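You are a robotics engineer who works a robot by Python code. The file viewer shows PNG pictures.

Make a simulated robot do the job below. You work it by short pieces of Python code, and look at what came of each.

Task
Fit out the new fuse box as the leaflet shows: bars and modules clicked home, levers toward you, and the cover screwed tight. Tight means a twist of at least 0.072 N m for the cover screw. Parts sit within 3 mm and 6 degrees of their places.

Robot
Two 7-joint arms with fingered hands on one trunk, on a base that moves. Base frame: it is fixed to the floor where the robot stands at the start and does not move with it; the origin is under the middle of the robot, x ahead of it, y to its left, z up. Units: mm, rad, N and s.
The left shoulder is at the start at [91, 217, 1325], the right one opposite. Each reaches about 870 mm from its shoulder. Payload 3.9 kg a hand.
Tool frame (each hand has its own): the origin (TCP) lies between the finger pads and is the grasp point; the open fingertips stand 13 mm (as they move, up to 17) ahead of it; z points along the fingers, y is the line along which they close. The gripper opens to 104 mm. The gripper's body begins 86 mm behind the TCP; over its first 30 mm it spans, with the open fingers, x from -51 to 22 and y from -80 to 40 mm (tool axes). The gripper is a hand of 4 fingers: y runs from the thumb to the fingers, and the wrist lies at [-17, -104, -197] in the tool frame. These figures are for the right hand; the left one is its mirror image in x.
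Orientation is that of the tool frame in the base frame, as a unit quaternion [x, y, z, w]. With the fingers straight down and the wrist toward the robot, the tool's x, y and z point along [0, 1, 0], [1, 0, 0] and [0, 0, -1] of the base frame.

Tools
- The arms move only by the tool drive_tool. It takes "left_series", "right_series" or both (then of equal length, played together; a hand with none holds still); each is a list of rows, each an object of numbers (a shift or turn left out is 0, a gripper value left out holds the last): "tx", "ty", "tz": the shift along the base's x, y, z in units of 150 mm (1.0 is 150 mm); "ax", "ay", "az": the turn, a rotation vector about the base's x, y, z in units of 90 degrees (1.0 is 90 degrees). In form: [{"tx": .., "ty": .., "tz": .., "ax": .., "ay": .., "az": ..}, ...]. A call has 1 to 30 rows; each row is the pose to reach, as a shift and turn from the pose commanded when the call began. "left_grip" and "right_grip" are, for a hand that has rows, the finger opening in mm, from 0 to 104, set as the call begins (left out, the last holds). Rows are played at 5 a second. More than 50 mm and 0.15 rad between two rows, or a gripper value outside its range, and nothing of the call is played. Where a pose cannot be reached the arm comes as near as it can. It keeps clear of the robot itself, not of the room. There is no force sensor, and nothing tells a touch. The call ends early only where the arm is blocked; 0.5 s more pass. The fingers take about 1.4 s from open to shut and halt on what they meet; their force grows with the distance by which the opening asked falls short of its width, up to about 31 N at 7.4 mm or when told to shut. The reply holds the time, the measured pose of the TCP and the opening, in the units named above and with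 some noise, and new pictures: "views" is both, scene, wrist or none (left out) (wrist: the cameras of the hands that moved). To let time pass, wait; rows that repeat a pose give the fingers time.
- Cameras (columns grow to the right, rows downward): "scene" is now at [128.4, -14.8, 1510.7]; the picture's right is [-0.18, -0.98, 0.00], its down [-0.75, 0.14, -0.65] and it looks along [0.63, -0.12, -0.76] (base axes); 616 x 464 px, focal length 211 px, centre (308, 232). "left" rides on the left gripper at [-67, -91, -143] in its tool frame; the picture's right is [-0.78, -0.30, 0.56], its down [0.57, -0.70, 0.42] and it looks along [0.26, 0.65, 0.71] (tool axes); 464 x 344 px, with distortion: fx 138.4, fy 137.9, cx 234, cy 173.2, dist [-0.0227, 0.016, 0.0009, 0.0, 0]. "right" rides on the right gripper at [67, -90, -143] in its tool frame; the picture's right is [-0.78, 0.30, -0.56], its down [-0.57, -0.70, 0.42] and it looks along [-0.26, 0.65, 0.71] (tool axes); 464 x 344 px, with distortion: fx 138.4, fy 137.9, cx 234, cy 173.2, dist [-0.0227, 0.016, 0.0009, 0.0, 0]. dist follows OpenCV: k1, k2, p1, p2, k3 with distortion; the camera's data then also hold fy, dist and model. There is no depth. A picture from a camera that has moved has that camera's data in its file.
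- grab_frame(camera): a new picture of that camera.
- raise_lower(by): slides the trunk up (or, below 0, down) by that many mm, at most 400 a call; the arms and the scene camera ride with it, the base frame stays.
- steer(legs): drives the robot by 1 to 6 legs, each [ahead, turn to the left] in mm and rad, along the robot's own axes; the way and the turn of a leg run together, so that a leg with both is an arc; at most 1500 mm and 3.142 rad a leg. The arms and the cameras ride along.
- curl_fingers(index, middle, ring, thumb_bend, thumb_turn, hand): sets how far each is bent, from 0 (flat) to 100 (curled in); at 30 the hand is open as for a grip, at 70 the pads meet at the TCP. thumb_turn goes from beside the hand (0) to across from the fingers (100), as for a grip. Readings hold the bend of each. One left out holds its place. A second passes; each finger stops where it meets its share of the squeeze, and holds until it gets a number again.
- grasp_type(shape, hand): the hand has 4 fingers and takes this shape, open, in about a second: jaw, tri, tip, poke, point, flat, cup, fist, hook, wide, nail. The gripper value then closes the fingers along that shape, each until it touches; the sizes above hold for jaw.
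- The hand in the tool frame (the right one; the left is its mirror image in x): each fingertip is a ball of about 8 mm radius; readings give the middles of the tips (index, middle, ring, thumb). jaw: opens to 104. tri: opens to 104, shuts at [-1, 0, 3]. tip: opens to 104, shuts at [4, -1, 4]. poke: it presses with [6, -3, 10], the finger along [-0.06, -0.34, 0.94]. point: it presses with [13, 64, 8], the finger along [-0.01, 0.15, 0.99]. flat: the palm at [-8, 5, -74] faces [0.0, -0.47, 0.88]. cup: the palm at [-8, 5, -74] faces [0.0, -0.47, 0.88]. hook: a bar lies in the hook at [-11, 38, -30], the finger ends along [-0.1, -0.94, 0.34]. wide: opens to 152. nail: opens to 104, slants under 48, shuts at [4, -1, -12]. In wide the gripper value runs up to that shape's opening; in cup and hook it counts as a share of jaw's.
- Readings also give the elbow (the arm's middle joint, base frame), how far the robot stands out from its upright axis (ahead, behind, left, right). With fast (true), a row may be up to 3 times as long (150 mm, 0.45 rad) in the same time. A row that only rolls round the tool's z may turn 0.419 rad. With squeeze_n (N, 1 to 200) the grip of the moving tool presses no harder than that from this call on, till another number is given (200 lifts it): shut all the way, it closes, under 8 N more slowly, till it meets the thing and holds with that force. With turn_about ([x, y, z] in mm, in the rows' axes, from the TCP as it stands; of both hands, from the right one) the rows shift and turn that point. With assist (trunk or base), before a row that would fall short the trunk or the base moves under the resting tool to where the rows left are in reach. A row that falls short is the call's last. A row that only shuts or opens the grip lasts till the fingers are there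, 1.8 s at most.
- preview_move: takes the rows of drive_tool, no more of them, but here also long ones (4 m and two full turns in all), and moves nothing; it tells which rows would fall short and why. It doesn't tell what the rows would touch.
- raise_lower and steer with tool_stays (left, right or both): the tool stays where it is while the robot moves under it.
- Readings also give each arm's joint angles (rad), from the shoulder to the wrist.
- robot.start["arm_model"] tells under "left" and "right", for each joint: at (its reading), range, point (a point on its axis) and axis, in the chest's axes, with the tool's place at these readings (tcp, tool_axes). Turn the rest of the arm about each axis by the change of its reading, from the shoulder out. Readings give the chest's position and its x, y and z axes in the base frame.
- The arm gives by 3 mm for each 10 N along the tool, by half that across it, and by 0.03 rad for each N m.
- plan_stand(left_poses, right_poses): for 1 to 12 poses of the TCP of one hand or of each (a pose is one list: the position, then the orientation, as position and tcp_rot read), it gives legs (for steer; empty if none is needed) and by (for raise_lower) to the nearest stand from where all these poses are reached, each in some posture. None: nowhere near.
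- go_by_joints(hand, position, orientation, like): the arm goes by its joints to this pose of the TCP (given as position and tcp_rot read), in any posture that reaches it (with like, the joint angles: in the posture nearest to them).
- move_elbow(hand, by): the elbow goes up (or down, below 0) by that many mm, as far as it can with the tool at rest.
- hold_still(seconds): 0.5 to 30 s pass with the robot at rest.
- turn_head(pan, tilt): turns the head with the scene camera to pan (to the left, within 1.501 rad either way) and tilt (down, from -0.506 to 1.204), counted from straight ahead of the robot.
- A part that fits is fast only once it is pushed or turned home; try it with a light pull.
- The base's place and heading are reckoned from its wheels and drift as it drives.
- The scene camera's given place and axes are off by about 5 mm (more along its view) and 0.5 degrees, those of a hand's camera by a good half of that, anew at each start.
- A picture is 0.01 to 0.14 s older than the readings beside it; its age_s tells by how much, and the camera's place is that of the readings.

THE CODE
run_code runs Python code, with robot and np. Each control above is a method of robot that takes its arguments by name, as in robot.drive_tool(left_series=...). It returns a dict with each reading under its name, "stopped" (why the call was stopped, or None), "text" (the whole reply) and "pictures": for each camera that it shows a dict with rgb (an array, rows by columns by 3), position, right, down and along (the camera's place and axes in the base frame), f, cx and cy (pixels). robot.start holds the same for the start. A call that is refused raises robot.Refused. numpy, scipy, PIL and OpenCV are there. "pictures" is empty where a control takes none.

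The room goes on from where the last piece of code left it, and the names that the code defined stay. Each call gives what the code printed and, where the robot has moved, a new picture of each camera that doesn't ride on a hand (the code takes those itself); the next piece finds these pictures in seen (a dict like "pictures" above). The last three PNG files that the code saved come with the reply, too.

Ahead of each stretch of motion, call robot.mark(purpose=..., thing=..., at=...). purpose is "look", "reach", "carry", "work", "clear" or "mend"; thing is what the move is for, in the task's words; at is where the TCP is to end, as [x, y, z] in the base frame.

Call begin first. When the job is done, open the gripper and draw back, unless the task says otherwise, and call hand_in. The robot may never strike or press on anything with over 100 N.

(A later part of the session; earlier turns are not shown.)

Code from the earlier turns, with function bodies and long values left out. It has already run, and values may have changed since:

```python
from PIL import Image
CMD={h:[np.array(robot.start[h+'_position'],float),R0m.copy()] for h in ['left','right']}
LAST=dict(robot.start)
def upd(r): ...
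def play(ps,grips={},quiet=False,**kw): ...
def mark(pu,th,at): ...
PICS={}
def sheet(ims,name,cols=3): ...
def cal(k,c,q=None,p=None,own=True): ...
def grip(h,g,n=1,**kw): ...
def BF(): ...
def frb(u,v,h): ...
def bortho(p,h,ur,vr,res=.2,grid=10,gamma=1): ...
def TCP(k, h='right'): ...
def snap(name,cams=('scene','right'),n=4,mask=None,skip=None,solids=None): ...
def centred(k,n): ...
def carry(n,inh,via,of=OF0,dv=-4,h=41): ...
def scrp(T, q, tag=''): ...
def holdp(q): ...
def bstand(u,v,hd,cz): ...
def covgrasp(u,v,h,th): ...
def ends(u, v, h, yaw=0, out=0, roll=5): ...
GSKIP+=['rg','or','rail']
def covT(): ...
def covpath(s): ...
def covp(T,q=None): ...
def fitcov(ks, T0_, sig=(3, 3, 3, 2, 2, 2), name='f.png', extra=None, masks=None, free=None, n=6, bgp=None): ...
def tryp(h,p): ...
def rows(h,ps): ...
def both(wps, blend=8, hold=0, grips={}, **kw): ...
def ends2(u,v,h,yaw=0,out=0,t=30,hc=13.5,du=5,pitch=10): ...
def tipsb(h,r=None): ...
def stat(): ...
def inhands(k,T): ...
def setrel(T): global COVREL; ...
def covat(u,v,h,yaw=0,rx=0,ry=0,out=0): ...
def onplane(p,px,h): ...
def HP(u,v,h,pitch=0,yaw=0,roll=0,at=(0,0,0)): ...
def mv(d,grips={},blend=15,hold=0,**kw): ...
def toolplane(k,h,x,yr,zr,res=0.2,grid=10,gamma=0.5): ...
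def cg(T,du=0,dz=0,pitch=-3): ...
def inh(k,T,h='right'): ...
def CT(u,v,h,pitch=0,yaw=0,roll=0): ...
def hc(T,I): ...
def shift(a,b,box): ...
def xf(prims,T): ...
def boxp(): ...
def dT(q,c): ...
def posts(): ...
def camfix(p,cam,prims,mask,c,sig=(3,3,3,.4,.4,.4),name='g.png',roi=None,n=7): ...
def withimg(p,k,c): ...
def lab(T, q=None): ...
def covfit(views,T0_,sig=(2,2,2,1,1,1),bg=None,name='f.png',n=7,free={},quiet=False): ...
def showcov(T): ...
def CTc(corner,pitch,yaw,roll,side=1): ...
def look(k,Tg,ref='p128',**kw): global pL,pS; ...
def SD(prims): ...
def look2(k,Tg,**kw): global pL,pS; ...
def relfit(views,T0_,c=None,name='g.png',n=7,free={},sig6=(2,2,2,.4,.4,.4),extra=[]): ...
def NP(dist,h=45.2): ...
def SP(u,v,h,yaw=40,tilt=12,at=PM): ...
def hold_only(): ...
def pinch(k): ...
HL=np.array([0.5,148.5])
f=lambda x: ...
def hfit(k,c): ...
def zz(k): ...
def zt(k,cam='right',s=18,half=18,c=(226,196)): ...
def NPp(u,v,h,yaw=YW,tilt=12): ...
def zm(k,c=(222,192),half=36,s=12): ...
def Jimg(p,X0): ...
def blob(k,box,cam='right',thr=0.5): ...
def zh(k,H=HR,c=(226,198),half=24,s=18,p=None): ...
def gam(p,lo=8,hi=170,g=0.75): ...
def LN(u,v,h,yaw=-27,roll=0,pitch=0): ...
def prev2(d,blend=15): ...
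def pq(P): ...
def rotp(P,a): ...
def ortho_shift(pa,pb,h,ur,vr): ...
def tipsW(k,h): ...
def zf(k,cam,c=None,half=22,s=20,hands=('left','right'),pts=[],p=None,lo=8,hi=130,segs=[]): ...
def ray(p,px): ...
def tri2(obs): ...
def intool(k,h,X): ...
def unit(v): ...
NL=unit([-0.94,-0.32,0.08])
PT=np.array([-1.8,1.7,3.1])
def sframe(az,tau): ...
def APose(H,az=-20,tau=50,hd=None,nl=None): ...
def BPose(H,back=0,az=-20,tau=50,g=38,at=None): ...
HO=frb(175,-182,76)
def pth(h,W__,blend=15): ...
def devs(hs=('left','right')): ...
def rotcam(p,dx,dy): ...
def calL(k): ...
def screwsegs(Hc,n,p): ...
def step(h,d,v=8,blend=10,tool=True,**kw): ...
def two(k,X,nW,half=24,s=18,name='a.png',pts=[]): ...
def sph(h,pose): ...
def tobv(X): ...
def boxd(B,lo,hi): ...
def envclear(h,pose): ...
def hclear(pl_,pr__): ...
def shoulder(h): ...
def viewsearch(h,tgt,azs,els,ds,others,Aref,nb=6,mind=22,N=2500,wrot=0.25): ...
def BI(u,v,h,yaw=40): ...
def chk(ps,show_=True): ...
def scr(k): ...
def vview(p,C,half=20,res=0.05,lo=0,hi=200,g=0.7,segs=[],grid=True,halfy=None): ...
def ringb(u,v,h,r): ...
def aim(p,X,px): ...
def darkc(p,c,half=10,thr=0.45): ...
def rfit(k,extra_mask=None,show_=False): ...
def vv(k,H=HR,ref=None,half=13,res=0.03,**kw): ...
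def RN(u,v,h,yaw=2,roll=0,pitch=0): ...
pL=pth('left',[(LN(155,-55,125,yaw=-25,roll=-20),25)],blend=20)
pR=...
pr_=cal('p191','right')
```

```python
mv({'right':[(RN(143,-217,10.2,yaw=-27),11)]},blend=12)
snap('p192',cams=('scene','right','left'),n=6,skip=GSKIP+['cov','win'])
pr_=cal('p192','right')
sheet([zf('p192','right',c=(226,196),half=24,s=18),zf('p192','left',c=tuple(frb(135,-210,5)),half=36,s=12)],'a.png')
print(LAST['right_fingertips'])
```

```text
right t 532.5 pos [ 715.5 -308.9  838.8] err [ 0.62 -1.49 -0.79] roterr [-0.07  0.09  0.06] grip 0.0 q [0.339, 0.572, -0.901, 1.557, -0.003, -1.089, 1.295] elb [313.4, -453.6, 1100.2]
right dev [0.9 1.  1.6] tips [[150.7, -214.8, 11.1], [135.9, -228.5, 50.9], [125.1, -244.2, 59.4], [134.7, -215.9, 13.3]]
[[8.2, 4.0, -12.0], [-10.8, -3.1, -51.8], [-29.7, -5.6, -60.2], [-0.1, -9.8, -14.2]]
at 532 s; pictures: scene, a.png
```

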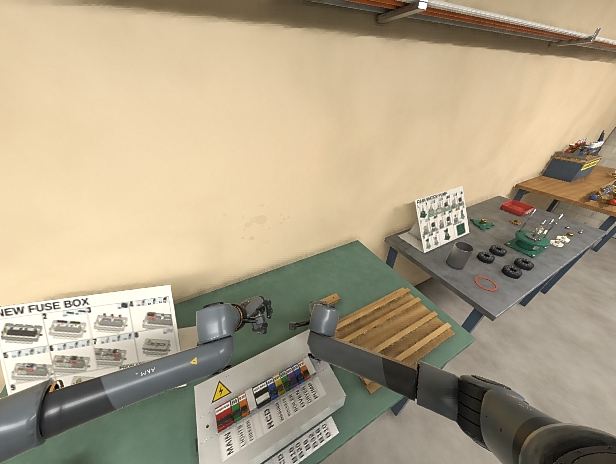

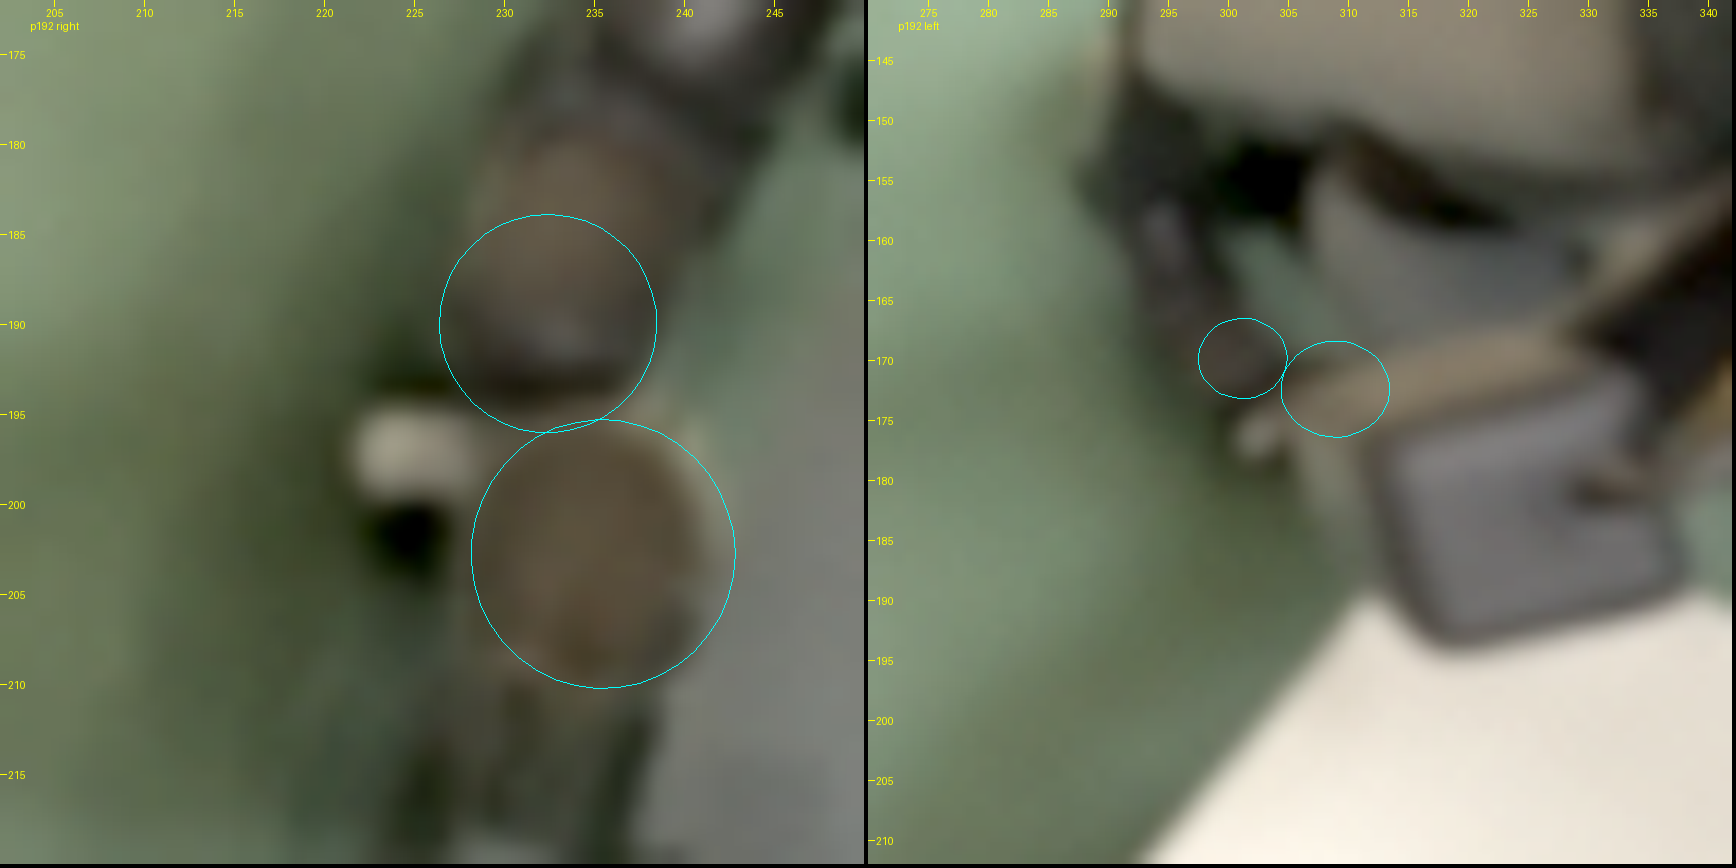

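```python
mv({'right':[(RN(143,-217,7.6,yaw=-27),3)]},blend=0)
grip('right',17,2)
snap('p193',cams=('scene','right'),n=4,skip=GSKIP+['cov','win'])
WR=[(RN(143,-217,40,yaw=-27),14),(HP(175,-265,100,roll=25,yaw=-8),32),(HP(205,-305,125,roll=45,yaw=8),32)]
pR=pth('right',WR,blend=20); chk({'right':pR})
play({'right':pR})
upd(robot.grasp_type(shape='tri',hand='right'))
snap('p194',cams=('scene','right','left'),n=6,skip=GSKIP+['cov','win'])
sheet([bortho(gam(cal(k,c) if c=='right' else calL(k)),3.3,(115,175),(-245,-185),res=0.095) for k,c in (('p193','right'),('p194','right'),('p194','left'))],'a.png')
```

```text
right t 533.0 pos [ 714.7 -309.6  835.8] err [-0.18 -2.19 -1.19] roterr [-0.22  0.12  0.06] grip 0.0 q [0.337, 0.569, -0.902, 1.548, -0.007, -1.08, 1.295] elb [314.2, -457.1, 1097.7]
right dev [0.  0.3 1.2] tips [[148.8, -215.9, 7.8], [135.0, -228.9, 48.0], [124.3, -244.6, 56.4], [133.8, -216.5, 10.3]]
right t 534.6 pos [ 714.5 -309.5  836. ] err [-0.38 -2.09 -0.99] roterr [-0.07  0.09  0.21] grip 17.0 q [0.337, 0.569, -0.902, 1.548, -0.007, -1.08, 1.295] elb [314.2, -457.1, 1097.7]
n 11 hand-hand [54, 56, 66, 88, 109, 138, 169, 179, 189, 200, 206]
right env [-7, 5, 19, 34, 47, 64, 82, 92, 99, 106, 108]
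['every row is in reach']
right t 537.3 pos [ 786.4 -383.9  964.5] err [ 0.07 -0.25 -2.59] roterr [ 0.08 -0.28  0.5 ] grip 16.9 q [0.681, 0.761, -0.524, 1.011, 1.894, -1.056, -0.29] elb [391.0, -496.7, 1190.4]
at 542 s; pictures: scene, a.png
```

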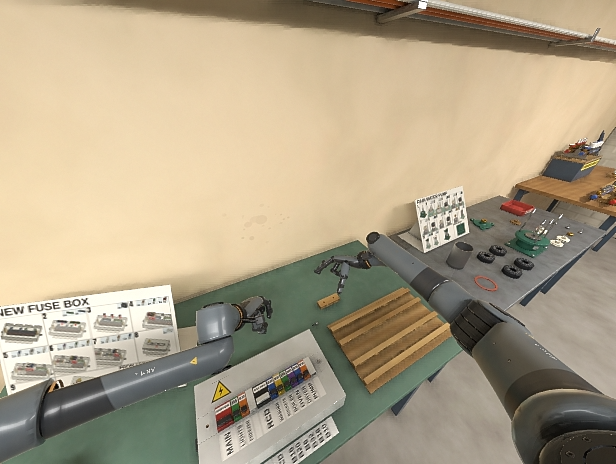

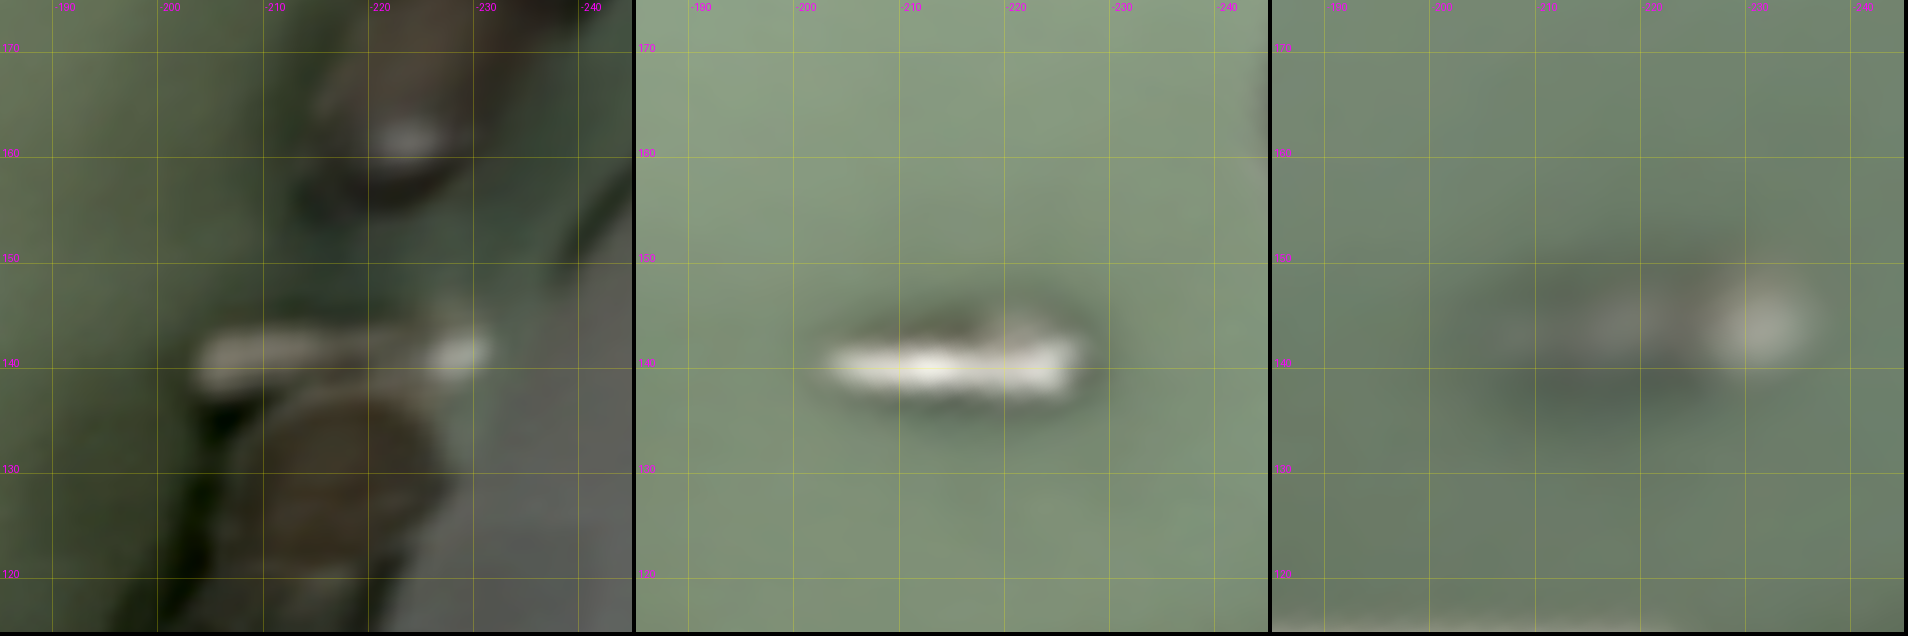

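```python
G2=np.array([140.8,-209.5])
for yw in (16,12,8):
    WL=[(LN(145,-170,95,yaw=5,roll=-5),30),(LN(G2[0],G2[1],55,yaw=yw),22),(LN(G2[0],G2[1],5,yaw=yw),14)]
    chk({'left':pth('left',WL,blend=20)})
```

```text
n 12 hand-hand [195, 173, 150, 129, 110, 93, 79, 73, 72, 70, 70, 70]
left env [49, 43, 38, 31, 23, 16, 23, 27, 14, 0, -9, -9]
["left hand would fall short: row 11, 12 (row 11: the arm would meet the robot's body; short by 4.0 mm and 0.0 rad; the last pose is in reach with the trunk moved by -100.0 mm; with assist the robot looks for a place from which the rows are in reach)"]
n 12 hand-hand [195, 173, 150, 129, 110, 95, 82, 71, 71, 74, 77, 78]
left env [49, 43, 38, 31, 23, 16, 22, 27, 14, 0, -9, -9]
['every row is in reach']
n 12 hand-hand [195, 173, 150, 129, 110, 94, 81, 70, 70, 72, 77, 79]
left env [49, 43, 38, 31, 23, 16, 21, 24, 14, 0, -9, -9]
['every row is in reach']
at 544 s; pictures: scene
```

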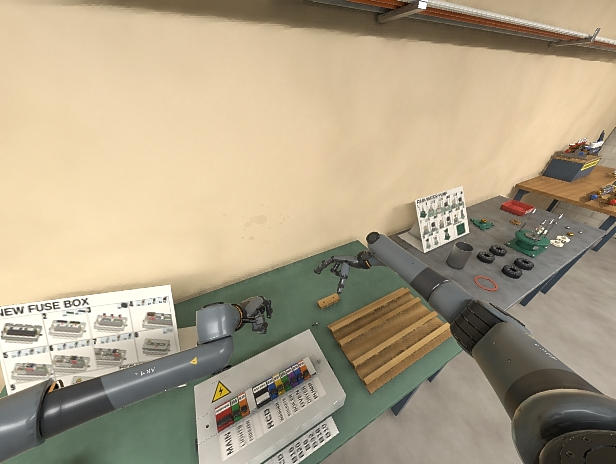

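```python
WL=[(LN(147,-172,100,yaw=5,roll=-5),30),(LN(G2[0],G2[1],55,yaw=11),22),(LN(G2[0],G2[1],15,yaw=11),14)]
mark('mend','second dropped cover screw',LN(G2[0],G2[1],8,yaw=11)[0])
play({'left':pth('left',WL,blend=20),'right':[tuple(CMD['right'])]},{'right':16}); devs()
snap('p195',cams=('scene','right','left'),n=6,skip=GSKIP+['cov','win'])
sheet([zf('p195','left',half=24,s=18,p=calL('p195'),c=(238,196)),zf('p195','right',c=tuple(frb(141,-212,10)),half=24,s=18)],'a.png')
sheet([bortho(gam(cal(k,c) if c=='right' else calL(k)),3.0,(115,175),(-245,-185),res=0.095) for k,c in (('p195','right'),('p195','left'))],'b.png')
print(tipsb('left').round(1))
```

```text
left t 547.0 pos [ 711.8 -294.2  843. ] err [-1.2  -2.    0.31] roterr [ 0.09 -0.07 -0.02] grip 14.0 q [1.122, -0.183, -1.77, 0.761, 0.67, -1.213, 2.03] elb [479.6, -17.7, 1194.8]
right t 547.0 pos [ 786.3 -384.4  964.4] err [-0.03 -0.75 -2.69] roterr [-0.1  -0.27  0.43] grip 15.7 q [0.681, 0.761, -0.525, 1.014, 1.892, -1.052, -0.286] elb [393.9, -499.4, 1195.1]
left dev [-0.1  0.   1. ] 14.0 [[-8.4, 14.7, -12.6], [11.1, -3.1, -45.9], [30.0, -6.5, -54.3], [-1.0, -15.3, -12.3]]
right dev [ 0.4  1.8 -0.3] 15.7 [[8.5, 14.9, 4.1], [-11.1, 14.9, 3.5], [-29.7, -6.7, -54.3], [0.2, -14.9, 3.5]]
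[[ 157.4 -210.7   15.9]
 [ 136.2 -195.    49.2]
 [ 129.2 -177.1   57.6]
 [ 126.6 -209.2   15.6]]
at 547 s; pictures: scene, a.png, b.png
```

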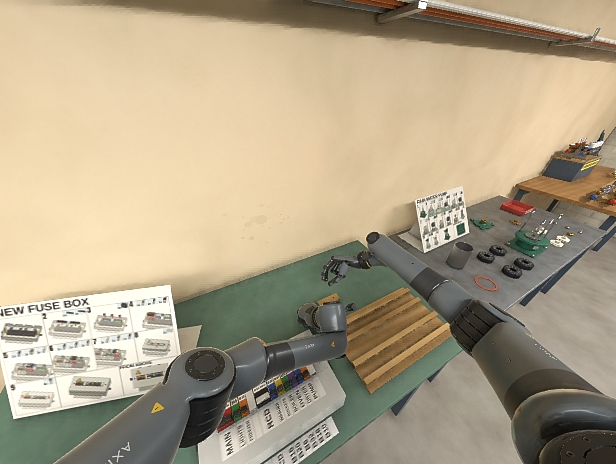

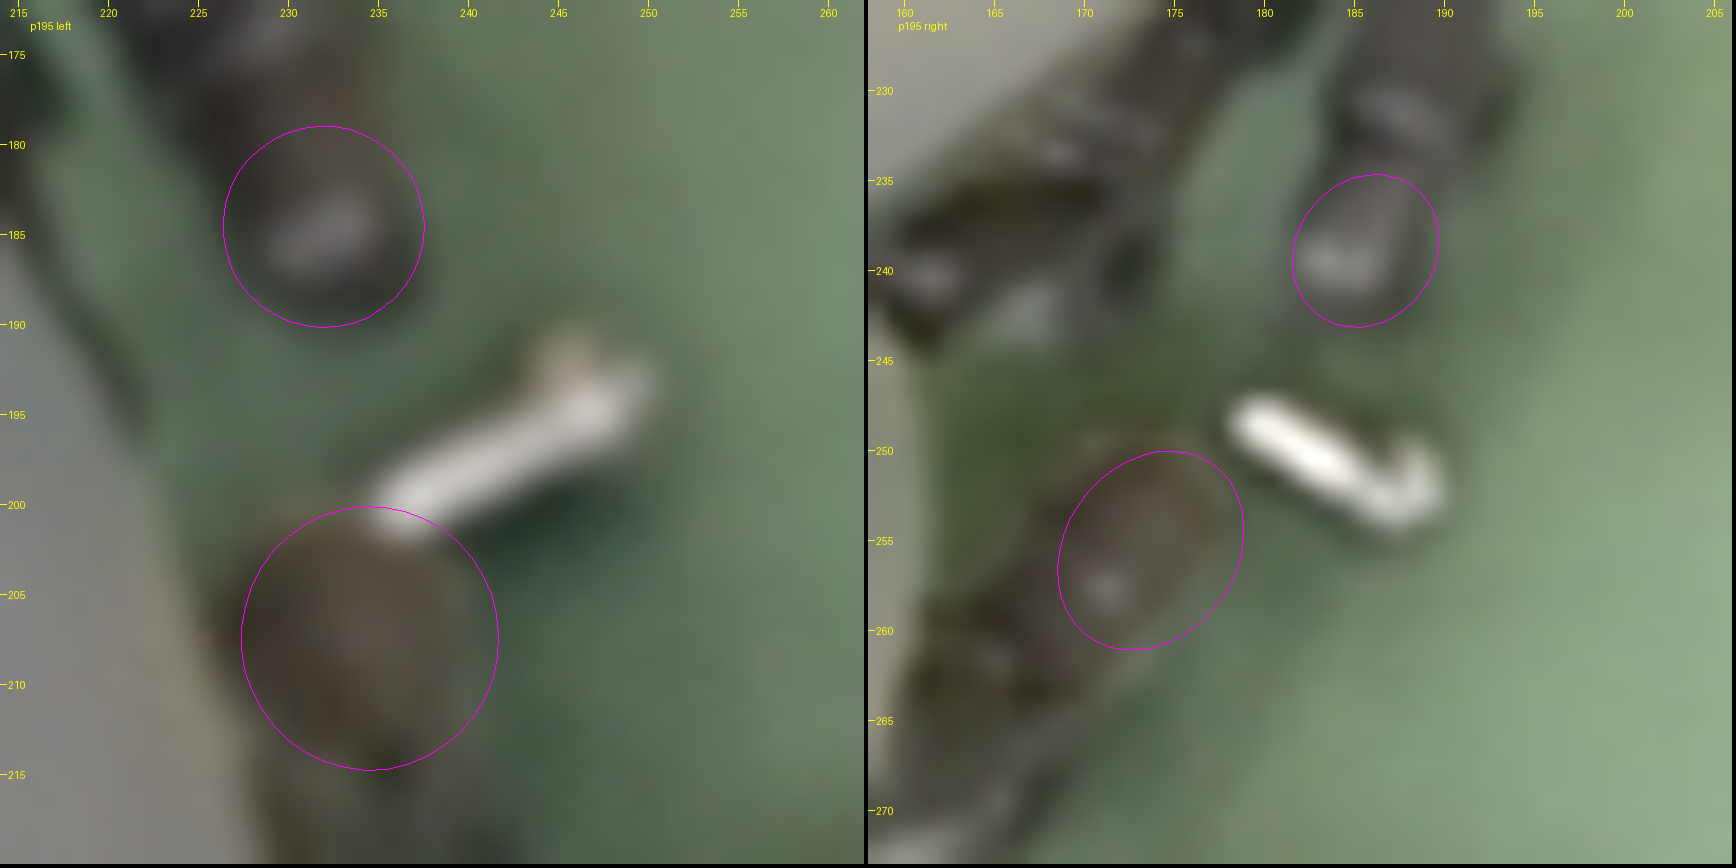

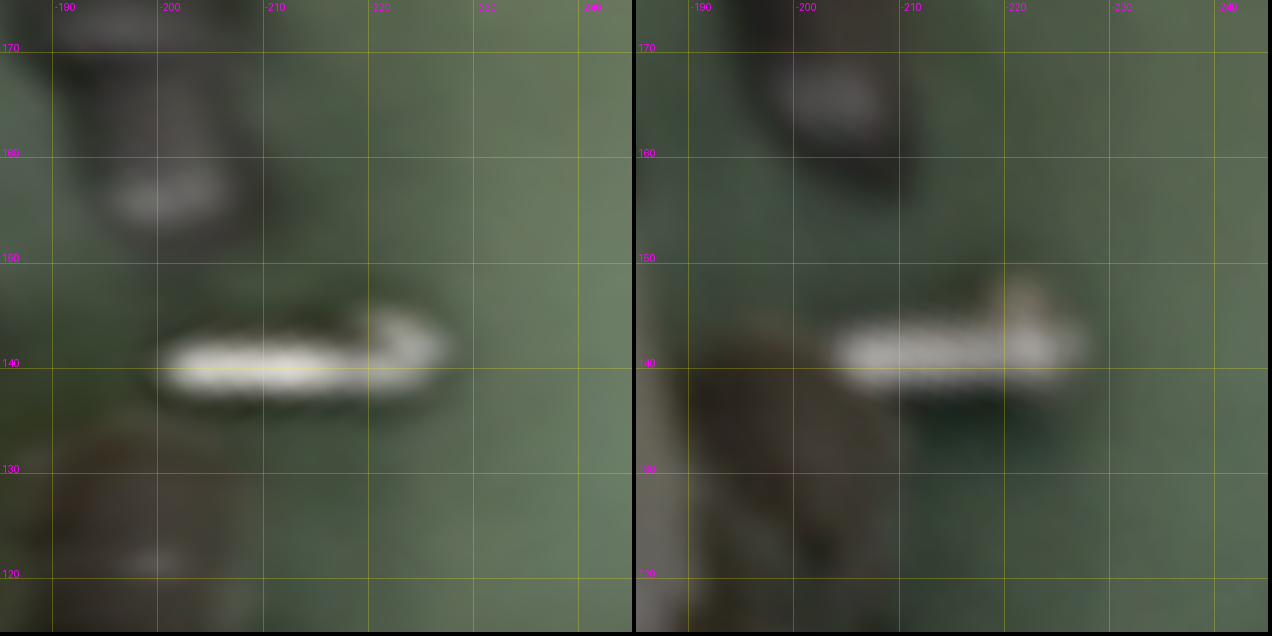

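```python
mv({'left':[(LN(G2[0]-0.3,G2[1]+0.3,6.2,yaw=11),4)]},blend=10)
snap('p196',cams=('scene','right','left'),n=4,skip=GSKIP+['cov','win'])
sheet([zf('p172','left',half=24,s=18,p=calL('p172'),c=(238,196)),zf('p196','left',half=24,s=18,p=calL('p196'),c=(238,196))],'a.png')
print(LAST['left_fingertips'])
```

```text
left t 548.1 pos [ 710.9 -294.5  835.3] err [-1.77 -2.57  1.41] roterr [ 0.02 -0.16 -0.02] grip 14.7 q [1.103, -0.213, -1.784, 0.705, 0.67, -1.187, 2.023] elb [472.2, -23.2, 1187.0]
left dev [-0.7 -0.5  2.1] tips [[156.5, -210.9, 8.3], [135.2, -195.2, 41.5], [128.2, -177.3, 49.9], [125.8, -208.1, 10.4]]
[[-8.4, 14.7, -12.6], [11.1, -3.1, -45.9], [30.0, -6.5, -54.3], [0.2, -14.9, -14.8]]
at 548 s; pictures: scene, a.png
```

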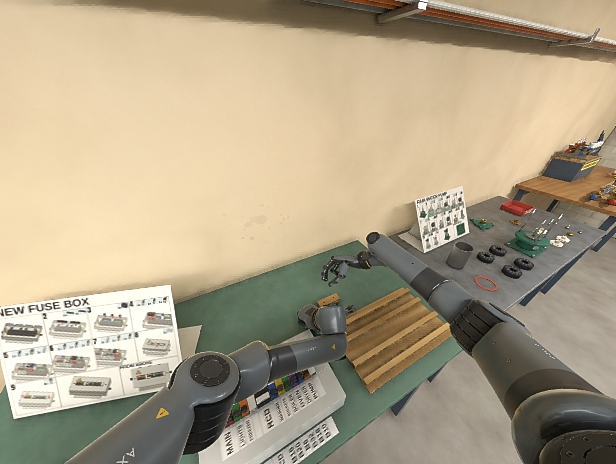

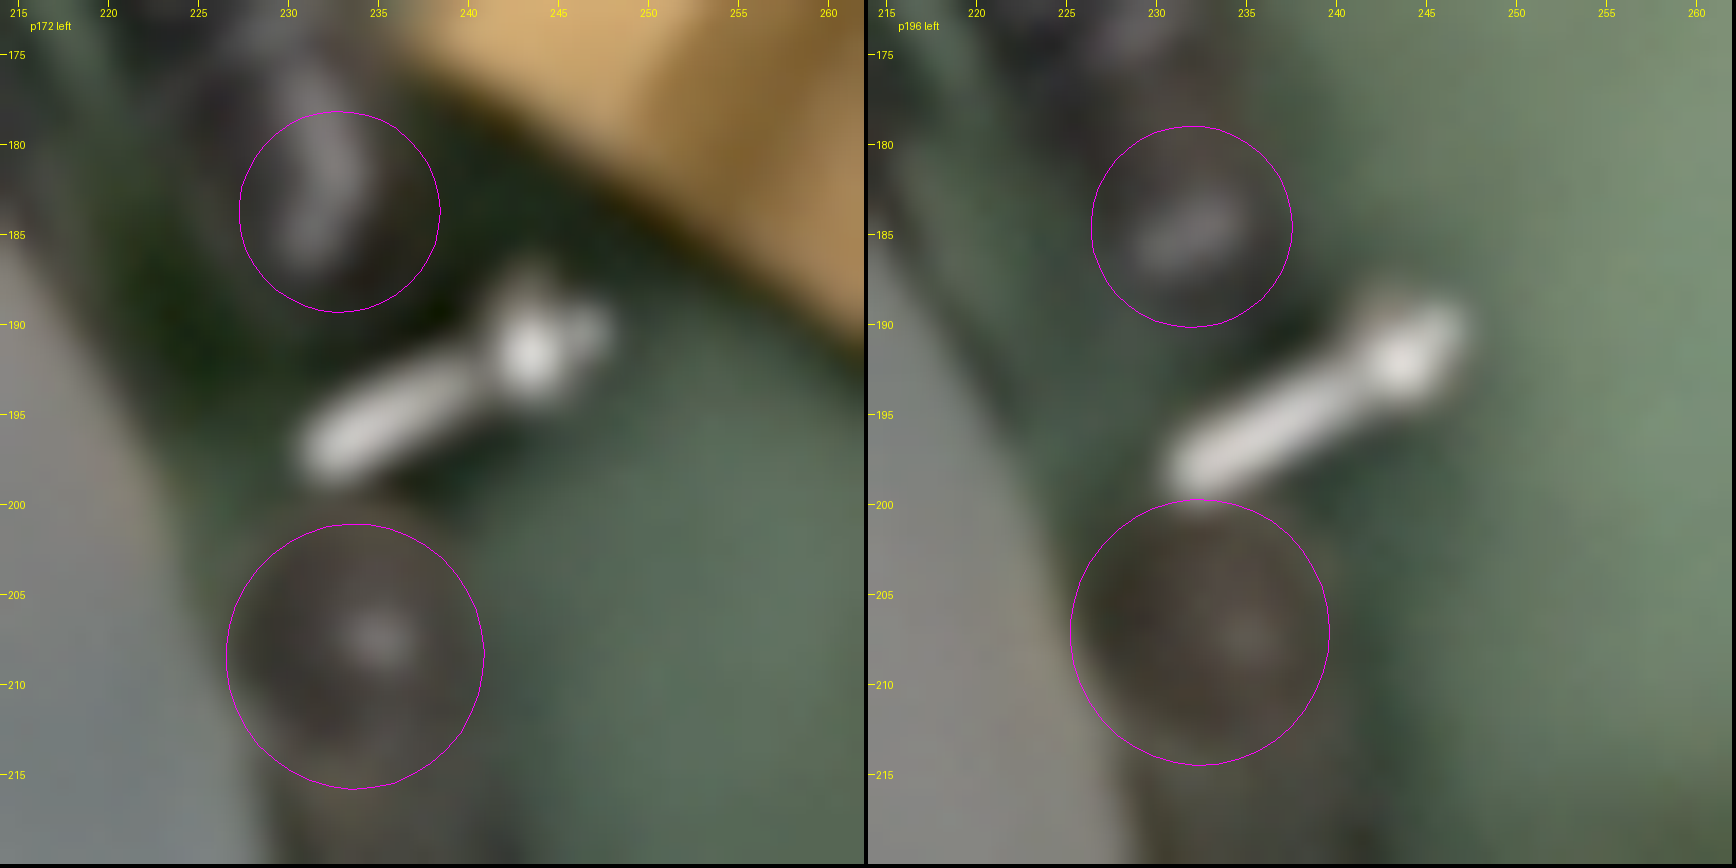

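```python
mv({'left':[(LN(G2[0]-0.3,G2[1]+0.3,5.7,yaw=11),2.5)]},grips={'left':0},hold=6,squeeze_n=5,blend=0)
mv({'left':[(LN(G2[0]-0.3,G2[1]+0.3,16,yaw=11),6)]},blend=5)
snap('p197',cams=('scene','right','left'),n=6,skip=GSKIP+['cov','win'])
T=TCP('p197','left'); HDL=np.array([-18.0,-7.1,-8.3]); X=T[0]+T[1]@HDL; nW=T[1]@NL
two('p197',X,nW); print(LAST['left_fingertips'])
```

```text
left t 550.0 pos [ 712.1 -295.   834.4] err [-0.57 -3.07  1.01] roterr [ 0.02 -0.16 -0.02] grip 0.7 q [1.103, -0.215, -1.784, 0.698, 0.67, -1.183, 2.021] elb [473.8, -24.3, 1187.1]
left dev [ 0.4 -1.1  1.7] tips [[147.0, -212.9, 7.0], [136.3, -195.6, 47.4], [129.3, -178.5, 55.6], [131.4, -209.0, 8.6]]
left t 550.8 pos [ 711.7 -294.7  843.4] err [-0.97 -2.77 -0.29] roterr [ 0.09 -0.07 -0.02] grip 0.1 q [1.119, -0.18, -1.761, 0.766, 0.66, -1.218, 2.028] elb [482.7, -16.7, 1189.8]
left dev [ 0.  -0.8  0.4] tips [[146.6, -212.6, 16.0], [137.7, -195.5, 59.0], [129.9, -177.4, 66.5], [132.6, -208.3, 17.9]]
[[-7.7, 4.0, -12.3], [10.8, -1.4, -55.3], [30.1, -5.6, -62.8], [-0.8, -8.9, -14.2]]
at 551 s; pictures: scene, a.png
```

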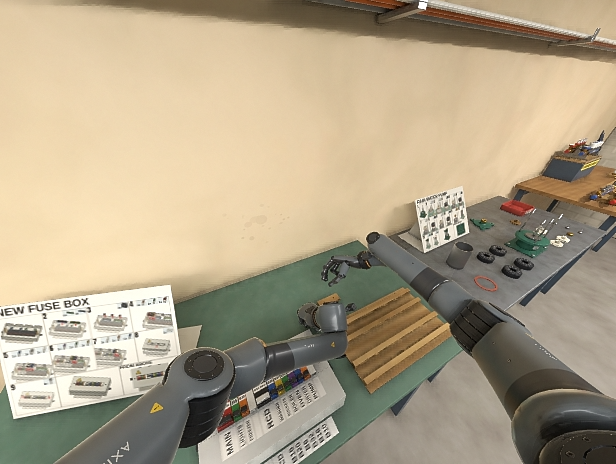

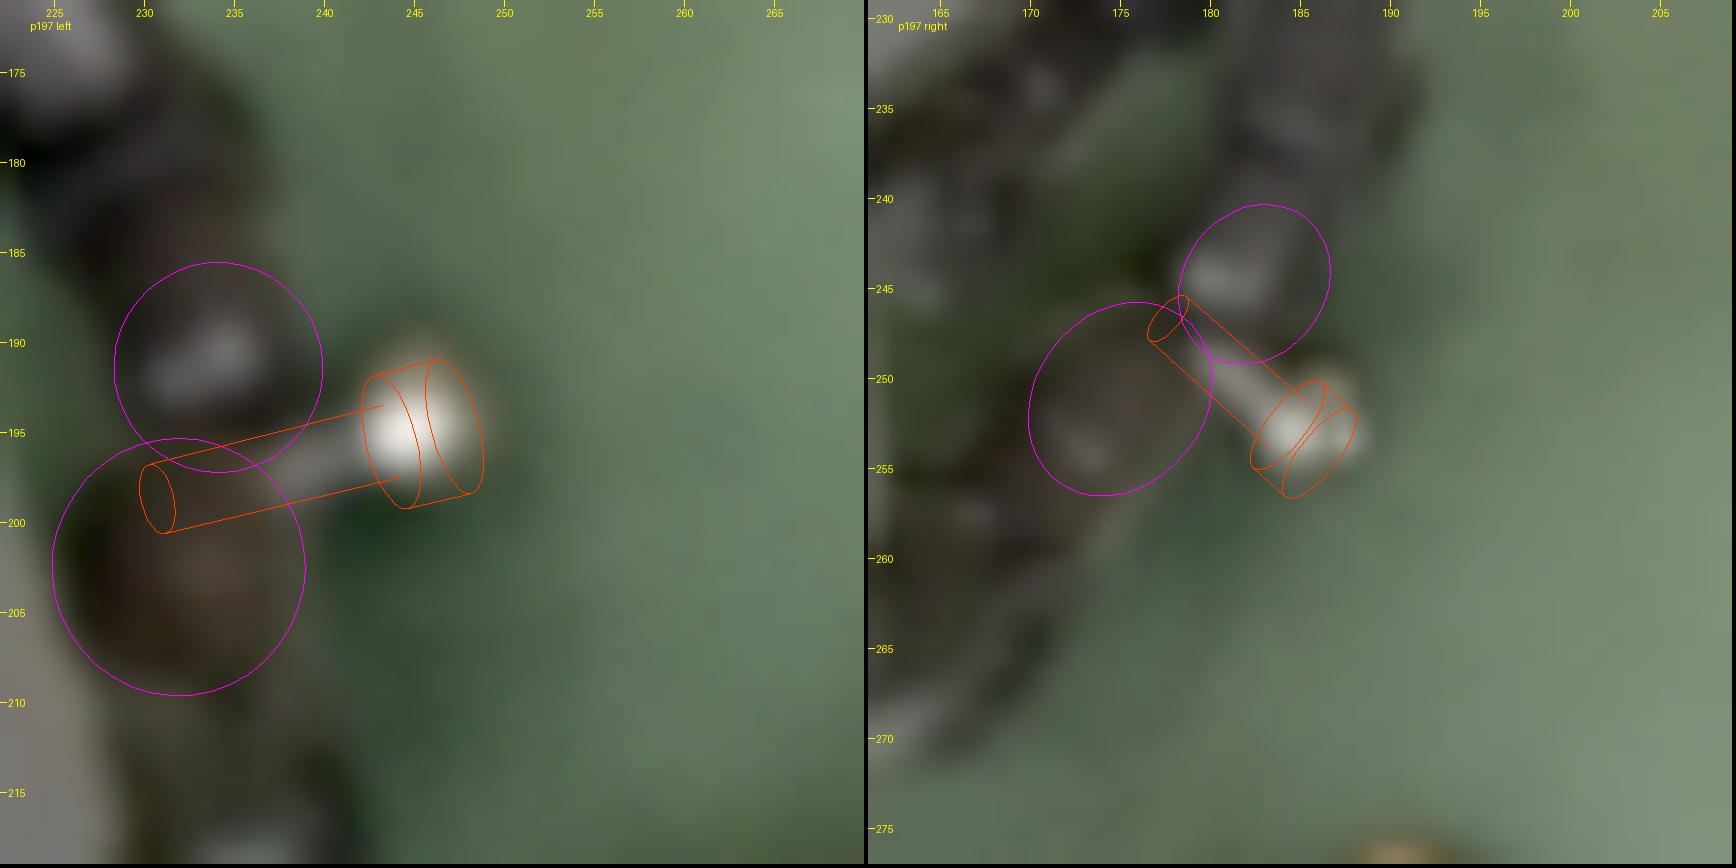

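```python
WL=[(LN(148,-207,42,yaw=9,roll=-5),12),(APose(HO),16)]
pL=pth('left',WL); pR=[tuple(CMD['right'])]*5+pth('right',[(BPose(HO,60),22),(BPose(HO,17),12)])
chk({'left':pL,'right':pR})
play({'left':pL,'right':pR}); devs()
snap('p198',cams=('scene','right','left'),n=6,skip=GSKIP+['cov','win'])
T=TCP('p198','left'); X=T[0]+T[1]@HDL; nW=T[1]@NL
two('p198',X,nW); print(intool('p198','right',X))
```

```text
n 14 hand-hand [76, 76, 79, 89, 98, 94, 85, 77, 67, 54, 43, 31, 20, 14]
left env [-1, 9, 18, 13, 13, 17, 24, 26, 25, 24, 24, 24, 24, 24]
right env [108, 108, 108, 108, 108, 110, 111, 105, 92, 75, 68, 60, 53, 49]
['every row is in reach']
left t 554.0 pos [ 744.6 -263.3  895.8] err [-1.01 -2.08 -0.02] roterr [ 0.1  -0.04  0.07] grip 0.1 q [0.841, 0.464, -1.47, 1.265, 0.25, -0.248, 2.29] elb [503.8, 175.4, 1162.6]
right t 554.0 pos [ 738.3 -278.8  932. ] err [ 0.88 -2.32 -1.72] roterr [ 0.02 -0.04  0.25] grip 16.6 q [0.288, 0.777, -0.545, 1.607, 1.742, -0.503, -0.456] elb [291.1, -510.5, 1135.7]
left dev [ 0.1 -0.1  0.7] 0.1 [[-7.7, 4.0, -12.3], [10.8, -1.4, -55.3], [30.1, -5.6, -62.8], [-0.8, -8.9, -14.2]]
right dev [1.1 0.1 0.7] 16.6 [[8.5, 14.9, 4.1], [-11.0, 15.6, 4.6], [-29.7, -6.7, -54.3], [-0.1, -16.8, 3.2]]
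[-2.2  1.  18.8]
at 554 s; pictures: scene, a.png
```

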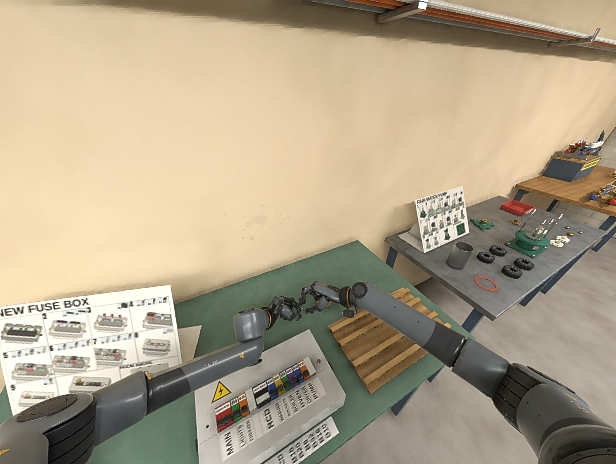

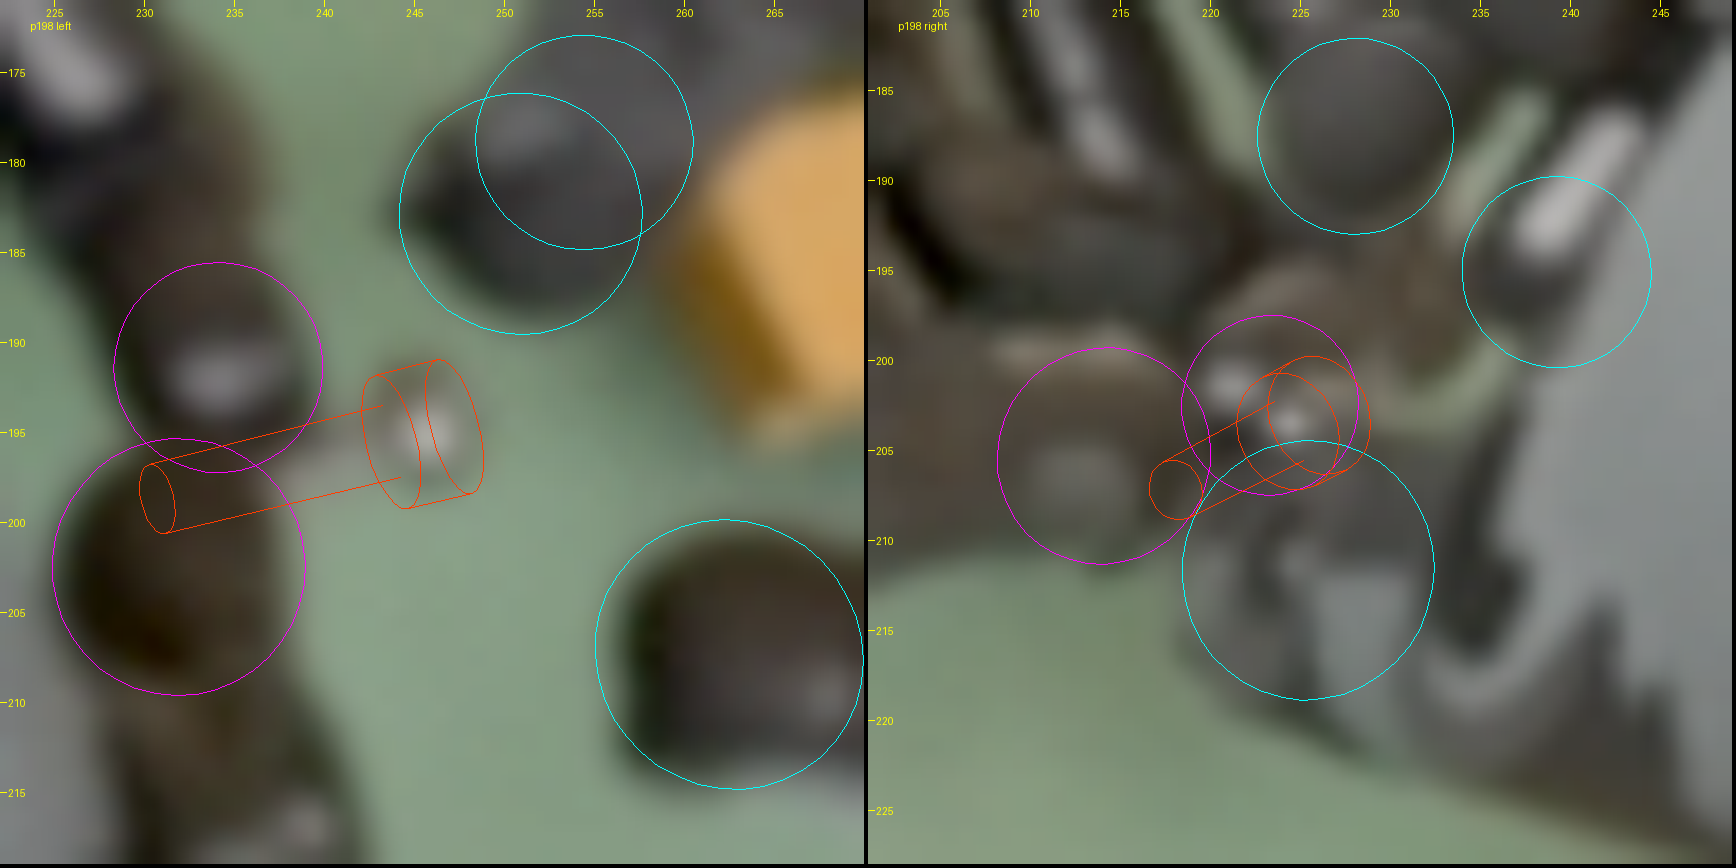

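```python
step('right',np.array([-2.2,1.0,18.8])-PT+[0,0,0.4],v=5)
snap('p199',cams=('scene','right','left'),n=6,skip=GSKIP+['cov','win'])
print(intool('p199','right',X))
ims=[]
for k in ('p178','p199'):
    ims+=[zf(k,'left',c=(244,196),half=20,s=16,p=calL(k),lo=15,hi=130),zf(k,'right',c=(229,199),half=20,s=16,lo=10,hi=170)]
sheet(ims,'a.png',cols=2)
```

```text
right dev [-0.2 -0.2  1.2] 17.1 [[8.5, 14.9, 4.1], [-11.7, 16.2, 3.2], [-29.7, -6.7, -54.3], [-0.1, -16.8, 3.2]]
[-2.   2.4  3.5]
at 555 s; pictures: scene, a.png
```

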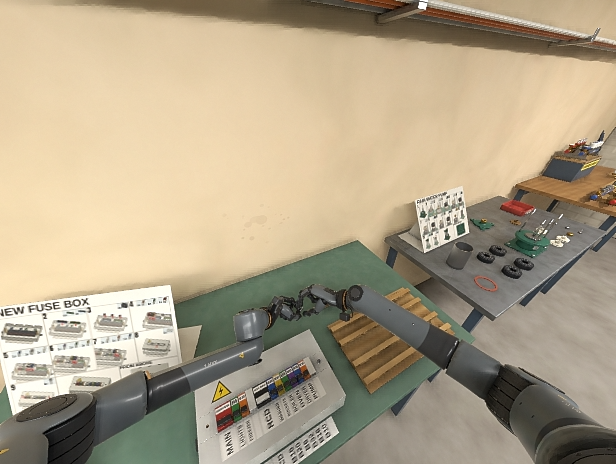

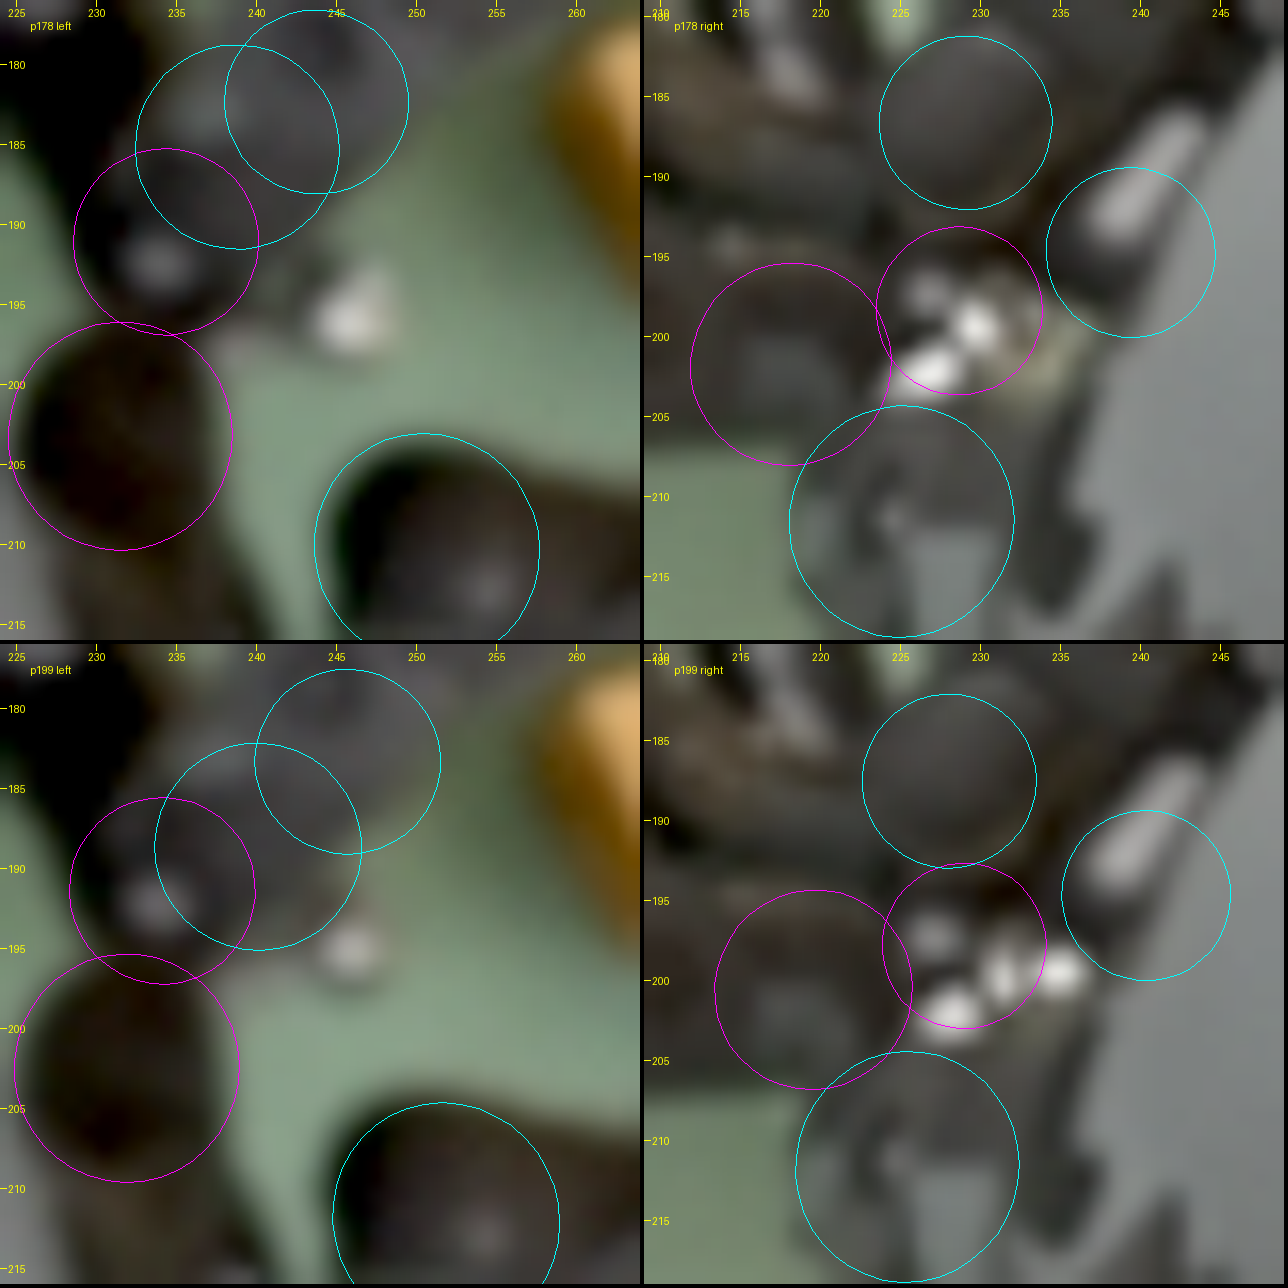

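```python
TIPB=np.array([-3.4,2.2,23.9])
OBST=[((-100,-170,0),(100,170,71.5)),((-22,-128,0),(22,128,83)),((-16,-110,0),(8,126,91)),((-159,-900,-40),(479,900,0)),((-140,-620,0),(114,-250,22)),((140,205,0),(330,620,120)),((200,160,0),(330,620,270)),((-30,440,0),(60,600,245))]
for yw in (40,55):
    oth=[BI(*HL,64,yaw=yw),BI(*HL,85,yaw=yw)]
    print(yw,[round(envclear('right',o)) for o in oth])
    for azs in ((yw+8,yw+28),(yw+108,yw+128)):
        print(azs); globals()['VL%d_%d'%(yw,azs[0]-yw)]=viewsearch('left',frb(*HL,71.5),azs,(22,38),(110,200),oth,CMD['left'][1],nb=4,N=4000)
```

```text
40 [4, 14]
(48, 68)
[  1.9    1.85  58.67  30.31 118.78 392.48  90.01  39.05 460.64] [-128.  224.  119.] z [-0.76 -0.6   0.23] y [-0.46  0.26 -0.85]
[  1.73   1.58  55.25  36.42 127.79 403.37 209.97  38.   405.31] [-94. 248.  50.] z [-0.72 -0.55 -0.41] y [-0.04  0.63 -0.77]
[  1.69   1.49  50.93  36.27 136.01 415.81 139.11  46.76 448.42] [-84. 277.  64.] z [-0.91 -0.35 -0.2 ] y [ 0.04  0.41 -0.91]
[  1.73   1.82  67.98  32.35 122.21 391.65 138.7   32.78 475.16] [131.  91.  98.] z [ 0.23 -0.61 -0.76] y [-0.07 -0.79  0.61]
(148, 168)
[  1.98   1.18 148.87  32.19 115.94 412.97 215.84  52.7  393.32] [ 54. 276.  41.] z [ 0.65 -0.18 -0.74] y [0.71 0.51 0.49]
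[  2.06   1.34 153.84  22.23 118.13 416.78  87.66  59.03 364.04] [ 29. 305.  43.] z [ 0.5   0.16 -0.85] y [0.82 0.23 0.52]
[  1.97   1.34 151.02  27.74 118.56 381.47 289.14  56.2  438.02] [ 73. 260.  76.] z [ 0.86 -0.31 -0.41] y [0.51 0.63 0.59]
[  1.85   1.21 159.96  37.31 116.29 398.51 150.08  35.6  346.45] [ 18. 288.  38.] z [ 0.4   0.06 -0.92] y [0.82 0.43 0.38]
55 [1, 12]
(63, 83)
[  1.94   1.66  66.98  35.82 112.57 393.41 115.57  28.14 425.14] [-136.  210.   81.] z [-0.74 -0.68 -0.01] y [-0.28  0.32 -0.91]
[  1.72   1.71  76.99  35.6  135.04 399.41  84.23  45.69 414.74] [-146.  208.  109.] z [-0.65 -0.75  0.1 ] y [-0.37  0.2  -0.91]
[  1.83   2.09  64.46  37.33 117.65 362.77  69.09  26.61 437.33] [147.  99.  80.] z [ 0.45 -0.32 -0.84] y [-0.18 -0.95  0.27]
[  1.47   1.36  68.72  36.75 123.6  309.84  82.41  37.16 465.  ] [-126.  205.   71.] z [-0.82 -0.55  0.14] y [-0.08 -0.14 -0.99]
(163, 183)
[  2.28   1.58 170.14  25.6  113.08 414.64  50.24  41.61 340.25] [-11. 316.  67.] z [ 0.32  0.47 -0.82] y [0.82 0.29 0.49]
[  2.06   1.52 163.35  31.16 111.06 373.21 289.2   23.69 409.23] [ 83. 231. 132.] z [ 0.89 -0.2  -0.4 ] y [0.44 0.22 0.87]
[  1.99   1.55 178.76  37.43 113.41 391.09 257.5   35.09 387.83] [ 28. 279.  86.] z [ 0.76  0.15 -0.63] y [0.44 0.59 0.68]
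[  2.07   1.71 182.2   32.78 118.98 400.1  290.11  42.96 401.69] [ 27. 275. 122.] z [ 0.87  0.2  -0.45] y [0.3  0.49 0.82]
at 555 s; pictures: none, as the robot has not moved
```

```python
step('right',[0,0,0.4],v=2,blend=0,grips={'right':0},hold=7,squeeze_n=4)
snap('p200',cams=('scene','right','left'),n=4,skip=GSKIP+['cov','win'])
print(intool('p200','right',X))
ims=[]
for k in ('p179','p200'):
    ims+=[zf(k,'left',c=(244,196),half=20,s=16,p=calL(k),lo=15,hi=130),zf(k,'right',c=(229,199),half=20,s=16,lo=10,hi=170)]
sheet(ims,'a.png',cols=2)
```

```text
right dev [0.4 0.6 0.4] 0.0 [[7.2, 7.7, 4.9], [-11.1, 7.8, 4.1], [-30.2, -6.1, -59.5], [0.1, -8.7, 3.1]]
[-1.9  2.4  2.6]
at 558 s; pictures: scene, a.png
```

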